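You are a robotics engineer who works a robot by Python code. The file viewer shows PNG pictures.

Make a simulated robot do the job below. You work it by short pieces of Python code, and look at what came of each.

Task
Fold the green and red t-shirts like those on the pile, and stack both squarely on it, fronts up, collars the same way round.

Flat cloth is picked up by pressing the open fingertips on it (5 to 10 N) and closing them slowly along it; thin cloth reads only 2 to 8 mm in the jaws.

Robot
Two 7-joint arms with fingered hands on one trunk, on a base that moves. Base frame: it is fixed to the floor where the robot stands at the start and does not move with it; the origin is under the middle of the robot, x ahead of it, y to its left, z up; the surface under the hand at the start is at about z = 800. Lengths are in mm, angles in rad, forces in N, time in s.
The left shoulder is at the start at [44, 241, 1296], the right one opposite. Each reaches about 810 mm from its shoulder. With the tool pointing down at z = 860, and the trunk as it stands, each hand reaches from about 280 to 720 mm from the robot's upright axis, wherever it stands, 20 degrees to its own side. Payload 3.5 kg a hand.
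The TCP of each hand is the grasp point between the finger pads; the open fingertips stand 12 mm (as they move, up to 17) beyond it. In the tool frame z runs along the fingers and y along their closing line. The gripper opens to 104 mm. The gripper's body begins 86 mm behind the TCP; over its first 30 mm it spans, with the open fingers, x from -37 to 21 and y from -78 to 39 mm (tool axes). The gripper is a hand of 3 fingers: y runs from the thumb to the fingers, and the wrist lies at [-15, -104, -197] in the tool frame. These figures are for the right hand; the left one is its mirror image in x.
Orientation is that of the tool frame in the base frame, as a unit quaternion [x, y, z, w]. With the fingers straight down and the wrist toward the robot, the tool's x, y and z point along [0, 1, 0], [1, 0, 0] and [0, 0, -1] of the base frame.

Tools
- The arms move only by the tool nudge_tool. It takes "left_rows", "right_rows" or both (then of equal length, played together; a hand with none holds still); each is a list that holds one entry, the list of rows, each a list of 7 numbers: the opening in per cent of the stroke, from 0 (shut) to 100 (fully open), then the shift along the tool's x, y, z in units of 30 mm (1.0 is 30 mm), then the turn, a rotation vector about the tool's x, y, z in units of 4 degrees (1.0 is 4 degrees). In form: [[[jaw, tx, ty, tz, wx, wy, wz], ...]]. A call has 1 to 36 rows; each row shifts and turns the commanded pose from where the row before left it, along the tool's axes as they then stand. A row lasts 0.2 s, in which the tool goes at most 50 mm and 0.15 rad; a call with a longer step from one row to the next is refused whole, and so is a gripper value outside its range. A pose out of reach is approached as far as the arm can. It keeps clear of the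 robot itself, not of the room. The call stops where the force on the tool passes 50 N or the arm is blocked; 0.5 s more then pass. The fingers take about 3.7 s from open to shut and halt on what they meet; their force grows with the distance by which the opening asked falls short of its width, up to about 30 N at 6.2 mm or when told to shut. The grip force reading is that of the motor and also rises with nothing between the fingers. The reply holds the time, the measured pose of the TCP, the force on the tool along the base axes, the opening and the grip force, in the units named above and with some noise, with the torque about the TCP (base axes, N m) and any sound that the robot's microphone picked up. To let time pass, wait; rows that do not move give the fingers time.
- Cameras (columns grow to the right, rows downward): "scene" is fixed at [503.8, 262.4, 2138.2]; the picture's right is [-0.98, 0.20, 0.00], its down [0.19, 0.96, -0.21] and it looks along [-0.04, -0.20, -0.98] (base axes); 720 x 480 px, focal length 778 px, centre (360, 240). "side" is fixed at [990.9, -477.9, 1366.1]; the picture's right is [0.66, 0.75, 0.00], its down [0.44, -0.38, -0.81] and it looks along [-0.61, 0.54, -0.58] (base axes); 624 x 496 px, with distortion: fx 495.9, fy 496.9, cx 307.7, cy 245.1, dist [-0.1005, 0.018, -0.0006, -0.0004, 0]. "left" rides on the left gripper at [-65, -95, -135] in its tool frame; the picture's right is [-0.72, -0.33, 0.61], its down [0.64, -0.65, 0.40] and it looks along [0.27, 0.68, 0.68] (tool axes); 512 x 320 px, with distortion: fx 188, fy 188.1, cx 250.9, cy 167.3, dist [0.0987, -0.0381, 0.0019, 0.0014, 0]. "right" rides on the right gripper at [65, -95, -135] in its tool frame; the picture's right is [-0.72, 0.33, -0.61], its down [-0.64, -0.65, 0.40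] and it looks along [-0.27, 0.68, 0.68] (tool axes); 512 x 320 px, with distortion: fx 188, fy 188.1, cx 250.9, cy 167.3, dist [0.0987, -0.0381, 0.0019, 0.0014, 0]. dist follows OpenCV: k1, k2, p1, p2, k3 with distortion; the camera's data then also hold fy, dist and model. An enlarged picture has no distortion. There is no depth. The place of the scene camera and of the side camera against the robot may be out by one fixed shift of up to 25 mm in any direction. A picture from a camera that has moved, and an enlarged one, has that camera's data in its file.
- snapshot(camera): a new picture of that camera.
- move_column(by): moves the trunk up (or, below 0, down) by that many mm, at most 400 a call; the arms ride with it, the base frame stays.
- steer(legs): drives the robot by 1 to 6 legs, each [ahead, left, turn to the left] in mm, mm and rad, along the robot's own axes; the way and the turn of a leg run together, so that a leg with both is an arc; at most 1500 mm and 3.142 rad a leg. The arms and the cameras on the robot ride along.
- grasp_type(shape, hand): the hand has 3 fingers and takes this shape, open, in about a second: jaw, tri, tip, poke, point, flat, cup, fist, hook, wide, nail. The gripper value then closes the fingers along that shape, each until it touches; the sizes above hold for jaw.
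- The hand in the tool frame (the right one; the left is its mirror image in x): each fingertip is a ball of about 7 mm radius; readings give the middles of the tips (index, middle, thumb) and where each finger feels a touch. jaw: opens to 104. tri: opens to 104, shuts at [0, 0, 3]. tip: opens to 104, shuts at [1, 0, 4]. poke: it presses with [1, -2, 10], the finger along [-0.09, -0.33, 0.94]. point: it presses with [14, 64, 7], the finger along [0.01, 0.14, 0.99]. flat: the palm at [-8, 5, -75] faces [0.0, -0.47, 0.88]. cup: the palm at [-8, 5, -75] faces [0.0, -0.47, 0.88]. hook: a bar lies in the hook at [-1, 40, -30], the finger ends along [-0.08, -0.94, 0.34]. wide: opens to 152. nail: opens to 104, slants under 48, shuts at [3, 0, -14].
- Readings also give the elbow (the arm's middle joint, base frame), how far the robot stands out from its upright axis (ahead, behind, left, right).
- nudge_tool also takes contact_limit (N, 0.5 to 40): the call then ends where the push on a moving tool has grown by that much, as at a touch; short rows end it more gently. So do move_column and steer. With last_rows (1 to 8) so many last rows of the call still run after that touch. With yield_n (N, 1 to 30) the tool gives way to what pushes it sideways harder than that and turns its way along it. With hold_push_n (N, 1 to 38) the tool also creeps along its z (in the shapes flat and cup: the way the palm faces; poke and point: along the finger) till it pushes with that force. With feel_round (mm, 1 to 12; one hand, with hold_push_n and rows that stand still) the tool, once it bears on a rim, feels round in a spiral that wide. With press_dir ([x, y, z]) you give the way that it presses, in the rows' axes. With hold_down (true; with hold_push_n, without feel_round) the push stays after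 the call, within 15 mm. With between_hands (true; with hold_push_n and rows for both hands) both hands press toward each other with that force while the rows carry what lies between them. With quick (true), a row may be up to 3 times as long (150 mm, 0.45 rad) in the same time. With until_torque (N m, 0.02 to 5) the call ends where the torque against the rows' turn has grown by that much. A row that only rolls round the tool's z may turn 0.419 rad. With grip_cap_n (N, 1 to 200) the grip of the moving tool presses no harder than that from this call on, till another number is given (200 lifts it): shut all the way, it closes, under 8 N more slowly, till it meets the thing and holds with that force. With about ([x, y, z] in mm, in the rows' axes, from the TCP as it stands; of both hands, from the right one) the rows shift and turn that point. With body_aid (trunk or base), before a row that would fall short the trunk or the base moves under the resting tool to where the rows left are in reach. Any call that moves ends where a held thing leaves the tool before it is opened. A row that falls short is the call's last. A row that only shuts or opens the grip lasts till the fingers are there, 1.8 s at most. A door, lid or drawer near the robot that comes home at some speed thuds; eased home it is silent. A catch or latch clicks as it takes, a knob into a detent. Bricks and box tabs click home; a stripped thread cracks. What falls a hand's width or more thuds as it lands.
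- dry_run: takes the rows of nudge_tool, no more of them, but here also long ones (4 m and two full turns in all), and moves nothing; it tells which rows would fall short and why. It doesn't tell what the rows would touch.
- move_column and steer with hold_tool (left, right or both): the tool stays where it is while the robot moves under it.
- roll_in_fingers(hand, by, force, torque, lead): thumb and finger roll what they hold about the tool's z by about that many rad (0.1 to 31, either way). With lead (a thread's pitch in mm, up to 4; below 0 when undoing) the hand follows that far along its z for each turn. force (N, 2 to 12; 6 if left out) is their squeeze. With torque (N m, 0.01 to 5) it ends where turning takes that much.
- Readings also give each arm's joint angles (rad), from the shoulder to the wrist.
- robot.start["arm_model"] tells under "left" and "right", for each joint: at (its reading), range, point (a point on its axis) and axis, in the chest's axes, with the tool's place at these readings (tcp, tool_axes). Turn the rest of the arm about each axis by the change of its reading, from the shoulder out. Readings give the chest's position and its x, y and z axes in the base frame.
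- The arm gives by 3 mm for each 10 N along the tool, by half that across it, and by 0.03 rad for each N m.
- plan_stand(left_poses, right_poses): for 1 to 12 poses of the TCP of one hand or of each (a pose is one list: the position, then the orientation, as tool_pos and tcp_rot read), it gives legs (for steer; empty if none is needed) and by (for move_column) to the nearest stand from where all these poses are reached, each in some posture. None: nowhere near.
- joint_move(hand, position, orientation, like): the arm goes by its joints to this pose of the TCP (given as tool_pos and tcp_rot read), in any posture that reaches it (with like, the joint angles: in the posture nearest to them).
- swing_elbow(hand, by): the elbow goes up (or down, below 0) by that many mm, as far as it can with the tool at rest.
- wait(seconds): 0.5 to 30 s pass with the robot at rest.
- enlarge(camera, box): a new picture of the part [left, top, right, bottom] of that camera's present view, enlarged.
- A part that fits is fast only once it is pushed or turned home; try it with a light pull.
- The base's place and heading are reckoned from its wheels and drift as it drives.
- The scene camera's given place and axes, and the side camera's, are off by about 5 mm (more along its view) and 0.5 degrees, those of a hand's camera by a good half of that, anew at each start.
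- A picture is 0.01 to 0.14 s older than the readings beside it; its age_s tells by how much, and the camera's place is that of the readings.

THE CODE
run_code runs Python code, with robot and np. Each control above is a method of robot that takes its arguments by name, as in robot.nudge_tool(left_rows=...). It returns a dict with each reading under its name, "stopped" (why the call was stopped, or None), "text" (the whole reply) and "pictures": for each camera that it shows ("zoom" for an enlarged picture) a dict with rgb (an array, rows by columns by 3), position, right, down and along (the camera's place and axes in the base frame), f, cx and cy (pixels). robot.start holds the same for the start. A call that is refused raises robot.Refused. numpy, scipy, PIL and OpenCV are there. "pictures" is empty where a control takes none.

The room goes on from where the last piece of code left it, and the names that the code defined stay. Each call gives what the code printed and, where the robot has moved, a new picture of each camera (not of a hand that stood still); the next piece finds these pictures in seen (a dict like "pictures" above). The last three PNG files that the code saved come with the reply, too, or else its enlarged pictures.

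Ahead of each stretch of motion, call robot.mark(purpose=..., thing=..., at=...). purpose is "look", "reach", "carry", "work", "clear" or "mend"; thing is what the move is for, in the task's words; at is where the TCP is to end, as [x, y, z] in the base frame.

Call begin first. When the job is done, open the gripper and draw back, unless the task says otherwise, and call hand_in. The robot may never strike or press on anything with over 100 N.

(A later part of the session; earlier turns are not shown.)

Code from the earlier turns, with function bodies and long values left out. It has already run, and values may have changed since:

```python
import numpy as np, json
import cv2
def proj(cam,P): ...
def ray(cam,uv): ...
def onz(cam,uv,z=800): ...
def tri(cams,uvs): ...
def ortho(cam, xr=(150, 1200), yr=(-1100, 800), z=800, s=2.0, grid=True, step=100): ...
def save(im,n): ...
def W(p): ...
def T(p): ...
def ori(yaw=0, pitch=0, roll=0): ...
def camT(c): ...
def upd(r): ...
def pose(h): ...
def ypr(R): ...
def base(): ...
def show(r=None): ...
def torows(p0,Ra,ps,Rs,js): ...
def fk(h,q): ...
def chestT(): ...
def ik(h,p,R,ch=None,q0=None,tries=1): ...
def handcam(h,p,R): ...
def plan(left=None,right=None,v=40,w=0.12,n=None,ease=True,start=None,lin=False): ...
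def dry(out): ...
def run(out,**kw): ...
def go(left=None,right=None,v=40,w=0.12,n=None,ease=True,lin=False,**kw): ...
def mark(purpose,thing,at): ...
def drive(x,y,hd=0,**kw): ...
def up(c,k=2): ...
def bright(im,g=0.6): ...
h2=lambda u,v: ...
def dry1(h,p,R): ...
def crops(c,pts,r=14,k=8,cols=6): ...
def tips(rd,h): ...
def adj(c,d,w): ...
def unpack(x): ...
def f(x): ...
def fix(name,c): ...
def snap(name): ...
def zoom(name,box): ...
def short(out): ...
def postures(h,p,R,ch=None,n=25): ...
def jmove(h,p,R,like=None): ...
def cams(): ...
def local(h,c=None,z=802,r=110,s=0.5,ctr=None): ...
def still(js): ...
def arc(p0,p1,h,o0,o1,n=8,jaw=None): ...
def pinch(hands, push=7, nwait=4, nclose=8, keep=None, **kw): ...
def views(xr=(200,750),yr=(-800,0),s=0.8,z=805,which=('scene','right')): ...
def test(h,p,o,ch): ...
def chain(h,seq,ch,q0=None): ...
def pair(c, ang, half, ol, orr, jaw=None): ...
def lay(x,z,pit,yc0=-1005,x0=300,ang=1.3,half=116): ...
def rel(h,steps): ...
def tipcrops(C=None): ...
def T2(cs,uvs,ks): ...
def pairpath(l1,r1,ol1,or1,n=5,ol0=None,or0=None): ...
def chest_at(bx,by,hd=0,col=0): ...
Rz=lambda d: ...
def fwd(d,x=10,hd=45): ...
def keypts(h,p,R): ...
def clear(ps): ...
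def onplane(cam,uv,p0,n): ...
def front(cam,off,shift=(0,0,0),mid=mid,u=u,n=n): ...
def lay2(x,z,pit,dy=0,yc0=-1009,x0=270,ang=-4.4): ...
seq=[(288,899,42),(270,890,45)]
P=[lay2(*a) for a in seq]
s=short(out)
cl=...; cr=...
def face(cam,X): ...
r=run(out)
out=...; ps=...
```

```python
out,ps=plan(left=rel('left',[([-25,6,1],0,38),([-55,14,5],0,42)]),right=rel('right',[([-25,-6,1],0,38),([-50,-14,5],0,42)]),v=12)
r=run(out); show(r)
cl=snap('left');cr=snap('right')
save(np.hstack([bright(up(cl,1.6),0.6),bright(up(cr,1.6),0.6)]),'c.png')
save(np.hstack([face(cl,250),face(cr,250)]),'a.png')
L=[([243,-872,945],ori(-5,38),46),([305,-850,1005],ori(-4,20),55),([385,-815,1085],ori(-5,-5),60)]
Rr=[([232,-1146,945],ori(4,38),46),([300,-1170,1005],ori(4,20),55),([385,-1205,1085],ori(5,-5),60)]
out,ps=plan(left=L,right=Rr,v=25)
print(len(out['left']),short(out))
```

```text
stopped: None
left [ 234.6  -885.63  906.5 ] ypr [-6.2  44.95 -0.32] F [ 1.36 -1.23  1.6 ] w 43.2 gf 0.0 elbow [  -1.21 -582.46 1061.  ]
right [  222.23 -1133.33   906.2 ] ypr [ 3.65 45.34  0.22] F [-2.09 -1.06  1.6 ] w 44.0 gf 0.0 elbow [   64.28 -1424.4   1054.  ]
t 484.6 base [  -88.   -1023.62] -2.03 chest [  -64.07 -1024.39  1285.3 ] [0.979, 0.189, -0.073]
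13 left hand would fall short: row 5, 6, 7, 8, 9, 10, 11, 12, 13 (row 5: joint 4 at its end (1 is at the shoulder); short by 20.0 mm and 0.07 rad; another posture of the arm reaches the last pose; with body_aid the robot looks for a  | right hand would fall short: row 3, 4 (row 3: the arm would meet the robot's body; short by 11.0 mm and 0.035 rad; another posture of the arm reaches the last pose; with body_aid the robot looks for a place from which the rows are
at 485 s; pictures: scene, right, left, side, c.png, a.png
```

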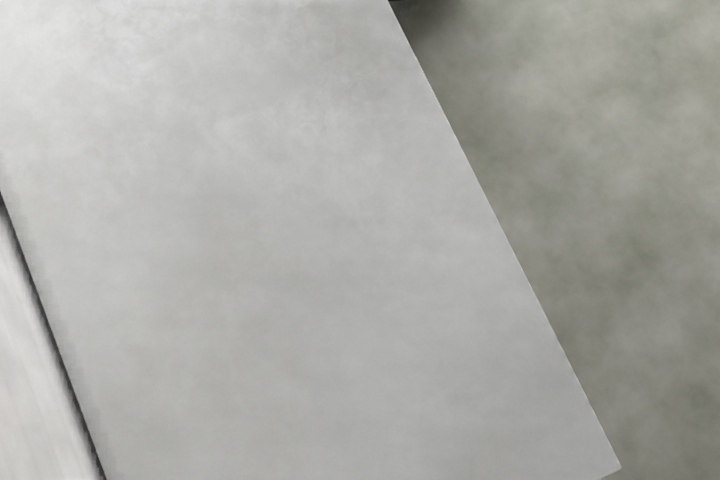

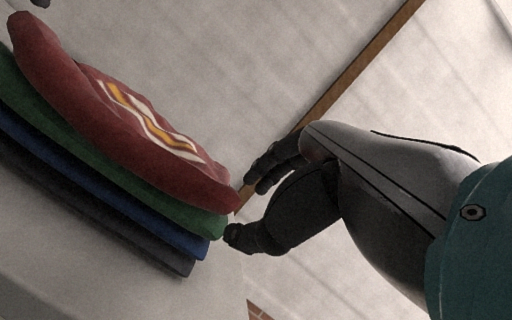

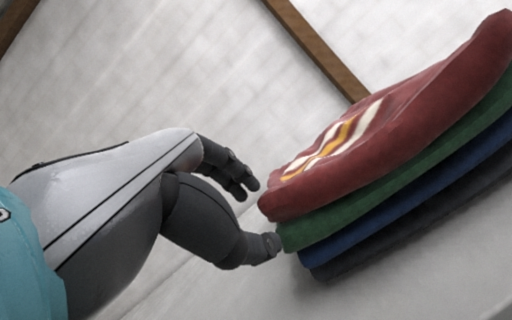

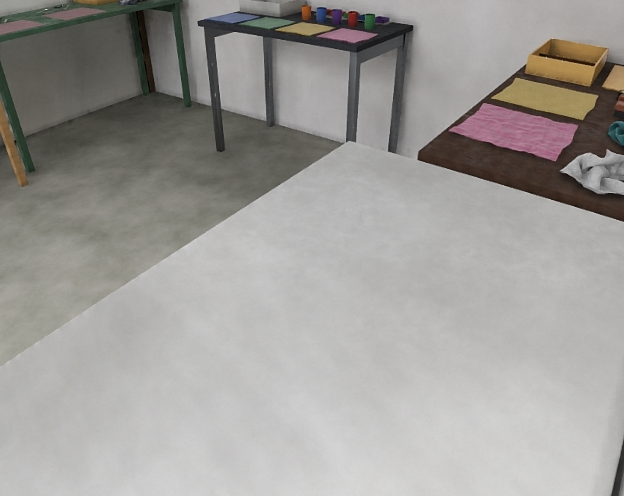

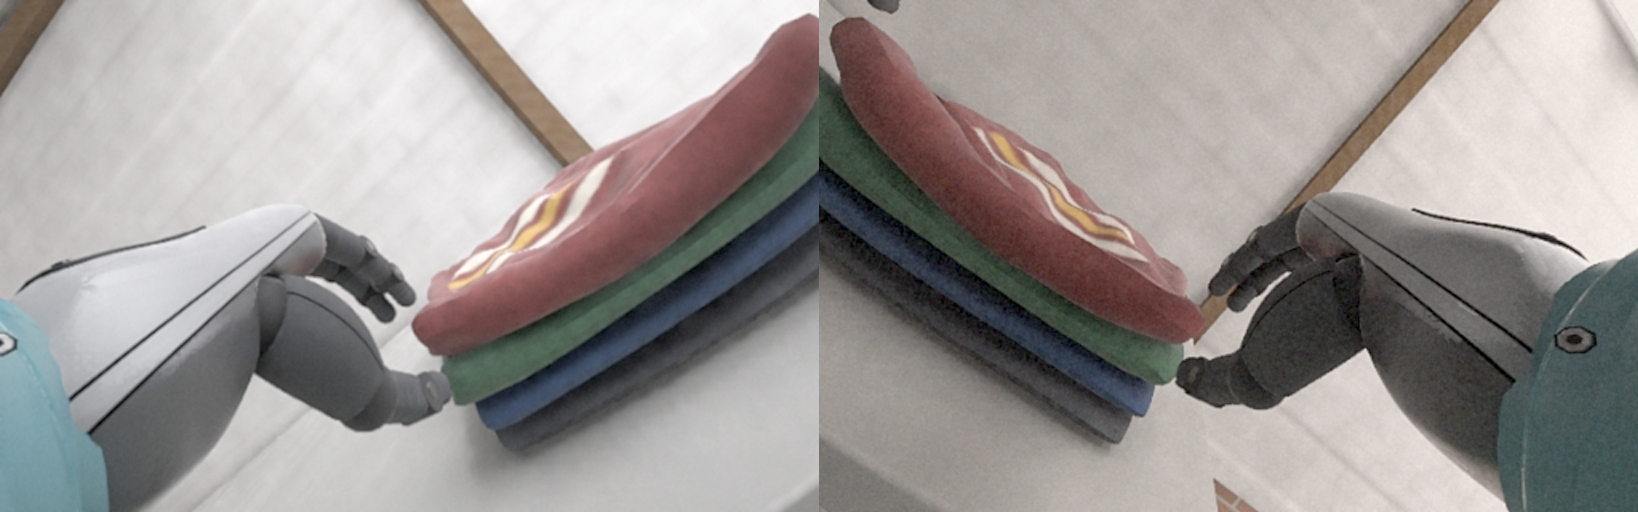

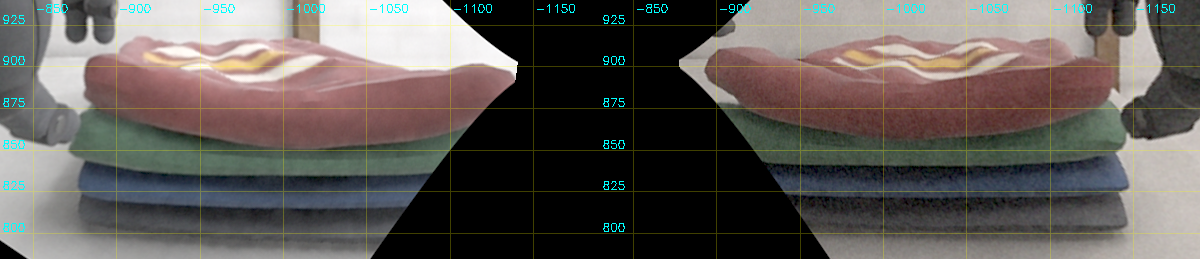

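```python
cands=[([([240,-850,922],ori(-6,42),46),([290,-825,950],ori(-5,30),52),([350,-810,1010],ori(-5,12),58),([385,-810,1085],ori(-5,-5),60)],
        [([232,-1170,922],ori(4,42),46),([285,-1195,950],ori(4,30),52),([350,-1208,1010],ori(5,12),58),([385,-1208,1085],ori(5,-5),60)]),
       ([([245,-850,915],ori(-6,40),46),([305,-822,940],ori(-5,26),52),([365,-810,1000],ori(-5,10),58),([390,-810,1085],ori(-5,-5),60)],
        [([238,-1172,915],ori(4,40),46),([300,-1198,940],ori(4,26),52),([365,-1208,1000],ori(5,10),58),([390,-1208,1085],ori(5,-5),60)])]
for L,Rr in cands:
    out,ps=plan(left=L,right=Rr,v=25)
    print(len(out['left']),short(out))
```

```text
14 every row is in reach
14 every row is in reach
at 485 s; pictures: scene, side
```

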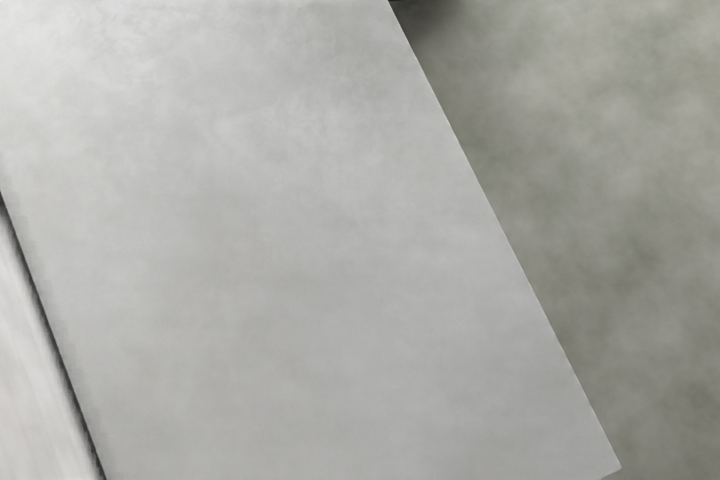

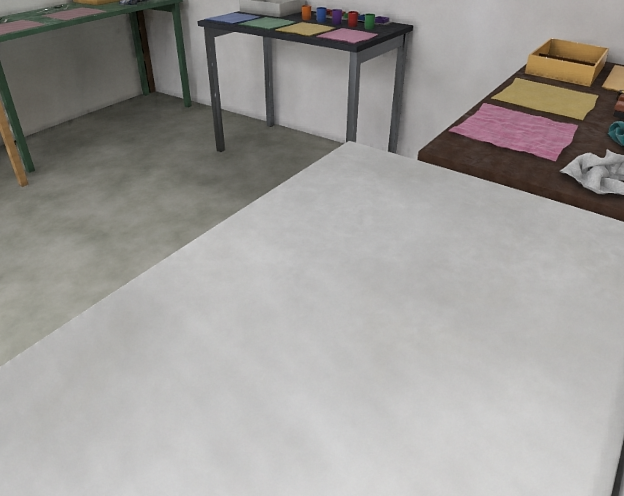

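```python
mark('clear','pile of t-shirts',[385,-810,1085])
L,Rr=cands[0]
out,ps=plan(left=L,right=Rr,v=25)
r=run(out); show(r)
cl=snap('left');cr=snap('right')
save(np.hstack([bright(ortho(c_,(170,700),(-1250,-770),z=885,s=0.7,step=50),0.7) for c_ in (cl,cr)]),'a.png')
save(np.hstack([bright(up(cl,1.6),0.7),bright(up(cr,1.6),0.7)]),'c.png')
```

```text
stopped: None
left [ 385.43 -809.52 1085.4 ] ypr [-5.11 -5.1   0.27] F [-0.12 -0.08 -0.6 ] w 61.0 gf 0.0 elbow [ 155.34 -561.93 1212.  ]
right [  385.9 -1207.9  1085.8] ypr [ 4.84 -5.    0.04] F [ 0.18 -0.55 -0.9 ] w 60.8 gf 0.0 elbow [  165.69 -1474.32  1266.  ]
t 487.9 base [  -88.   -1023.62] -2.03 chest [  -64.14 -1024.27  1286.7 ] [0.979, 0.189, -0.072]
at 488 s; pictures: scene, right, left, side, a.png, c.png
```

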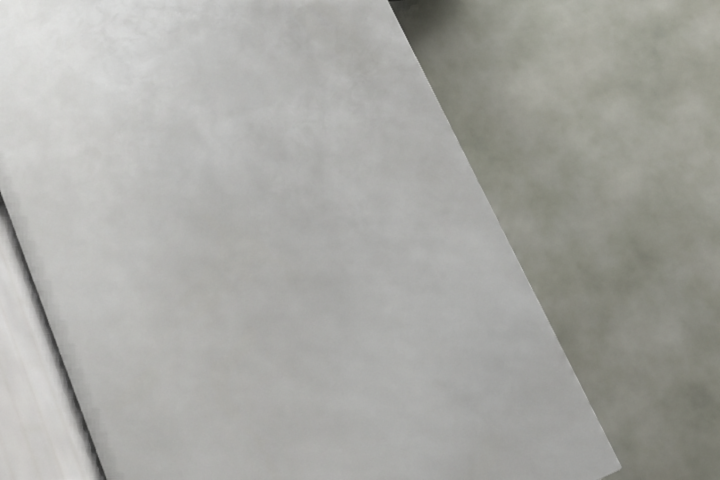

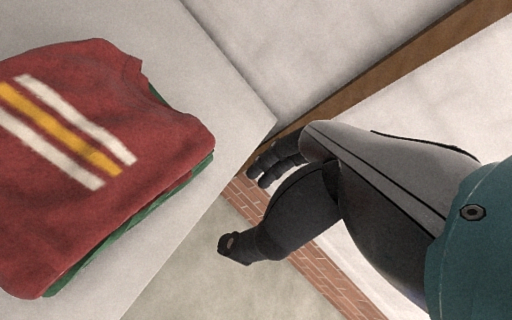

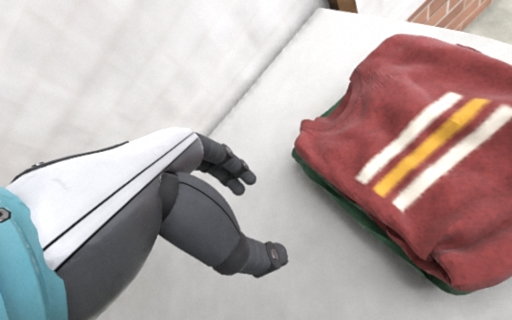

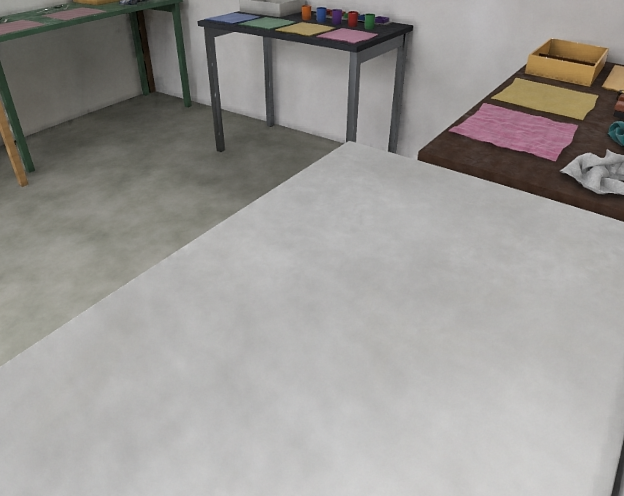

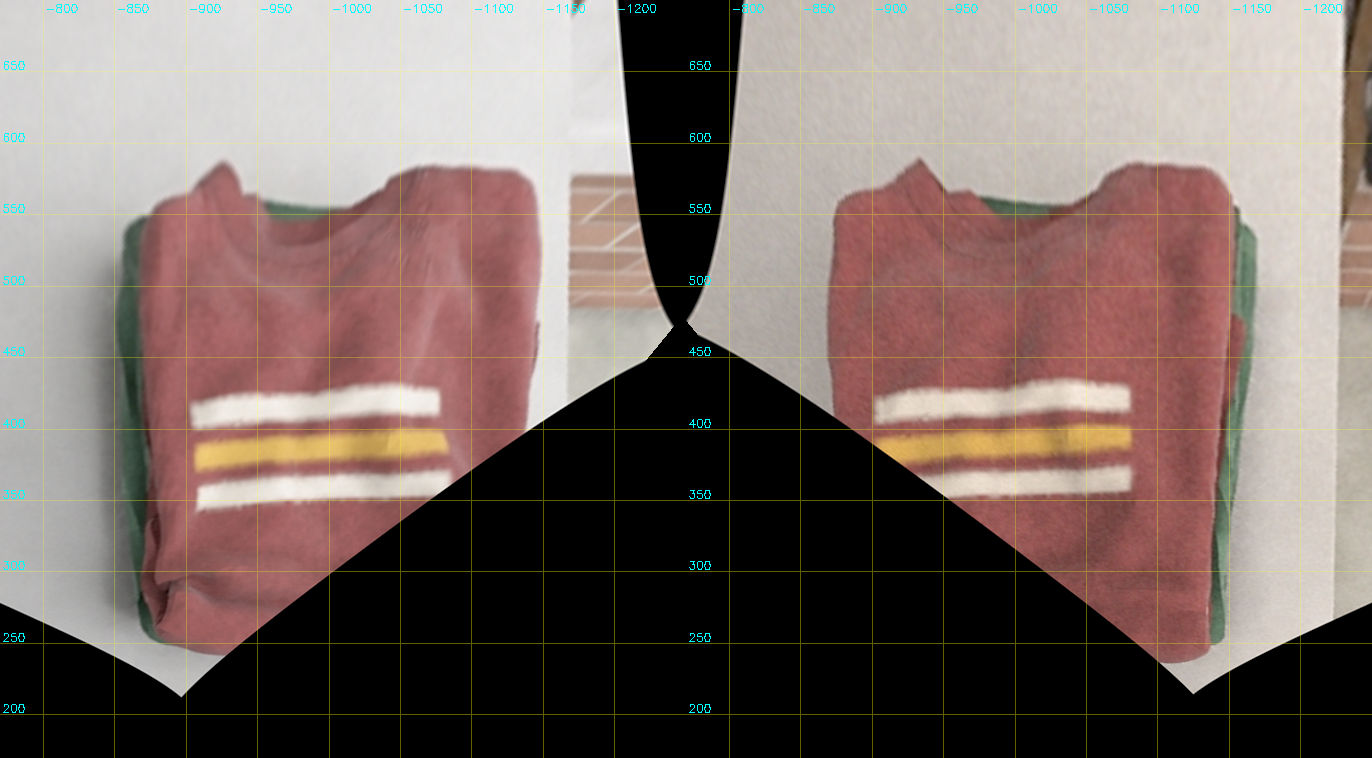

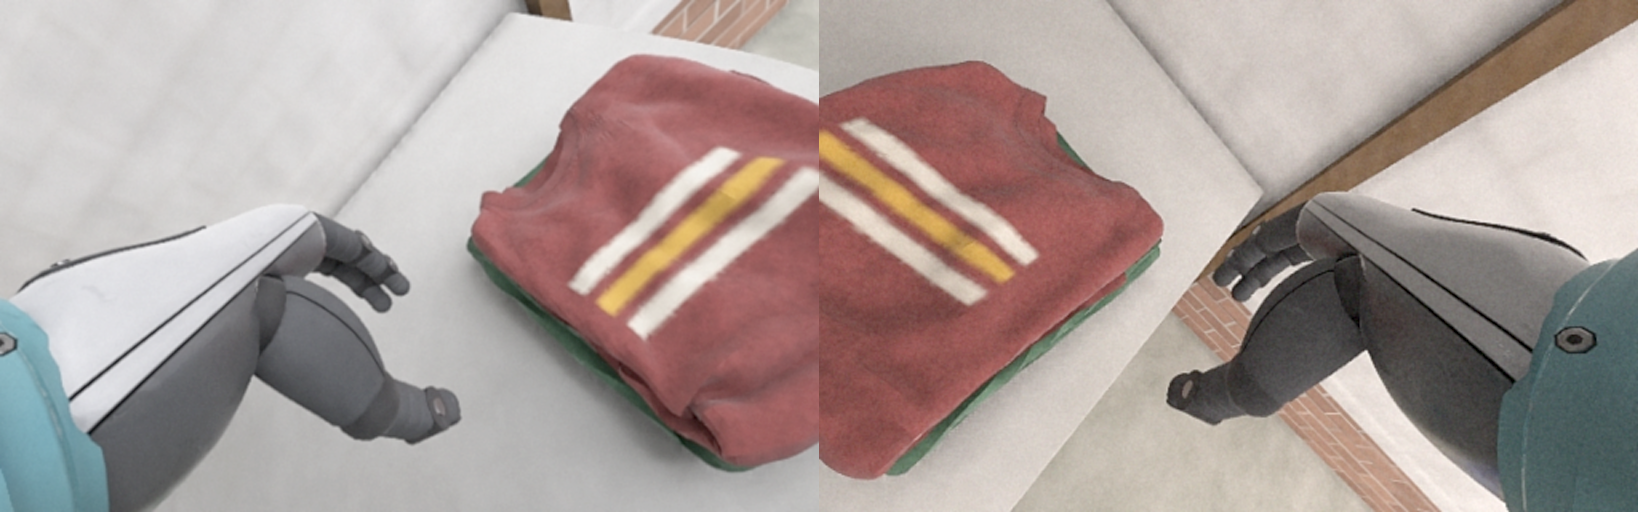

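```python
zl=zoom('left',[270,20,512,310]);zr=zoom('right',[0,20,240,310])
save(np.hstack([bright(up(zl,1.6),0.7),bright(up(zr,1.6),0.7)]),'b.png')
cl=snap('left');cr=snap('right')
# height of the top by comparing both hand cameras
for zz in (870,878,886,894,902):
    a=ortho(cl,(372,440),(-1095,-915),z=zz,s=1.0,grid=False).astype(float).mean(2);b=ortho(cr,(372,440),(-1095,-915),z=zz,s=1.0,grid=False).astype(float).mean(2)
    print(zz,round(np.corrcoef(a.ravel(),b.ravel())[0,1],3))
for nm,c_ in(('l',cl),('r',cr)):
    im=ortho(c_,(170,700),(-1250,-770),z=882,s=1.0,grid=False).astype(int)
    m=(im[...,0]>im[...,1]*1.35)&(im[...,0]>im[...,2]*1.3)&(im[...,1]<im[...,2]*1.25)
    m[:, 400:]=False
    n_,lab,st,_=cv2.connectedComponentsWithStats(m.astype(np.uint8));k=1+st[1:,4].argmax();ii,jj=np.nonzero(lab==k)
    print(nm,'X',700-ii.max(),700-ii.min(),'Y',-770-jj.min(),-770-jj.max())
```

```text
870 0.667
878 0.769
886 0.814
894 0.806
902 0.771
l X 242 587 Y -868 -1150
r X 236 590 Y -867 -1161
at 488 s; pictures: b.png
```

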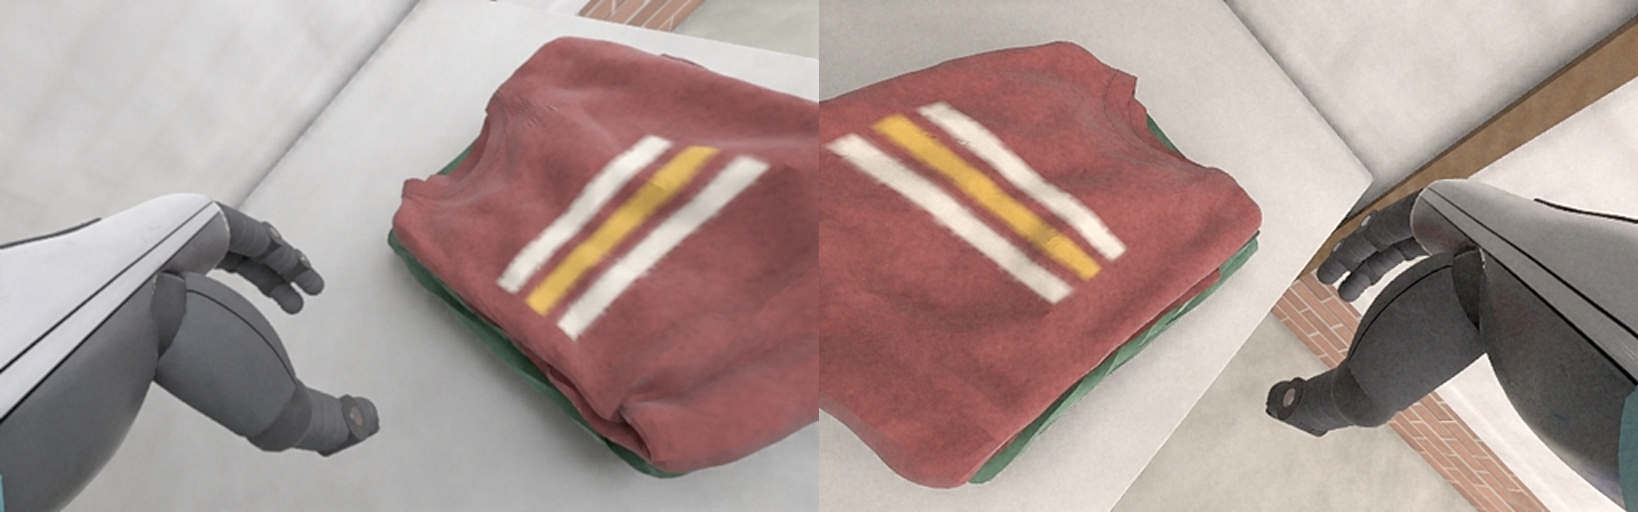

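Request:
hand_in()

```text
Handed in.
```

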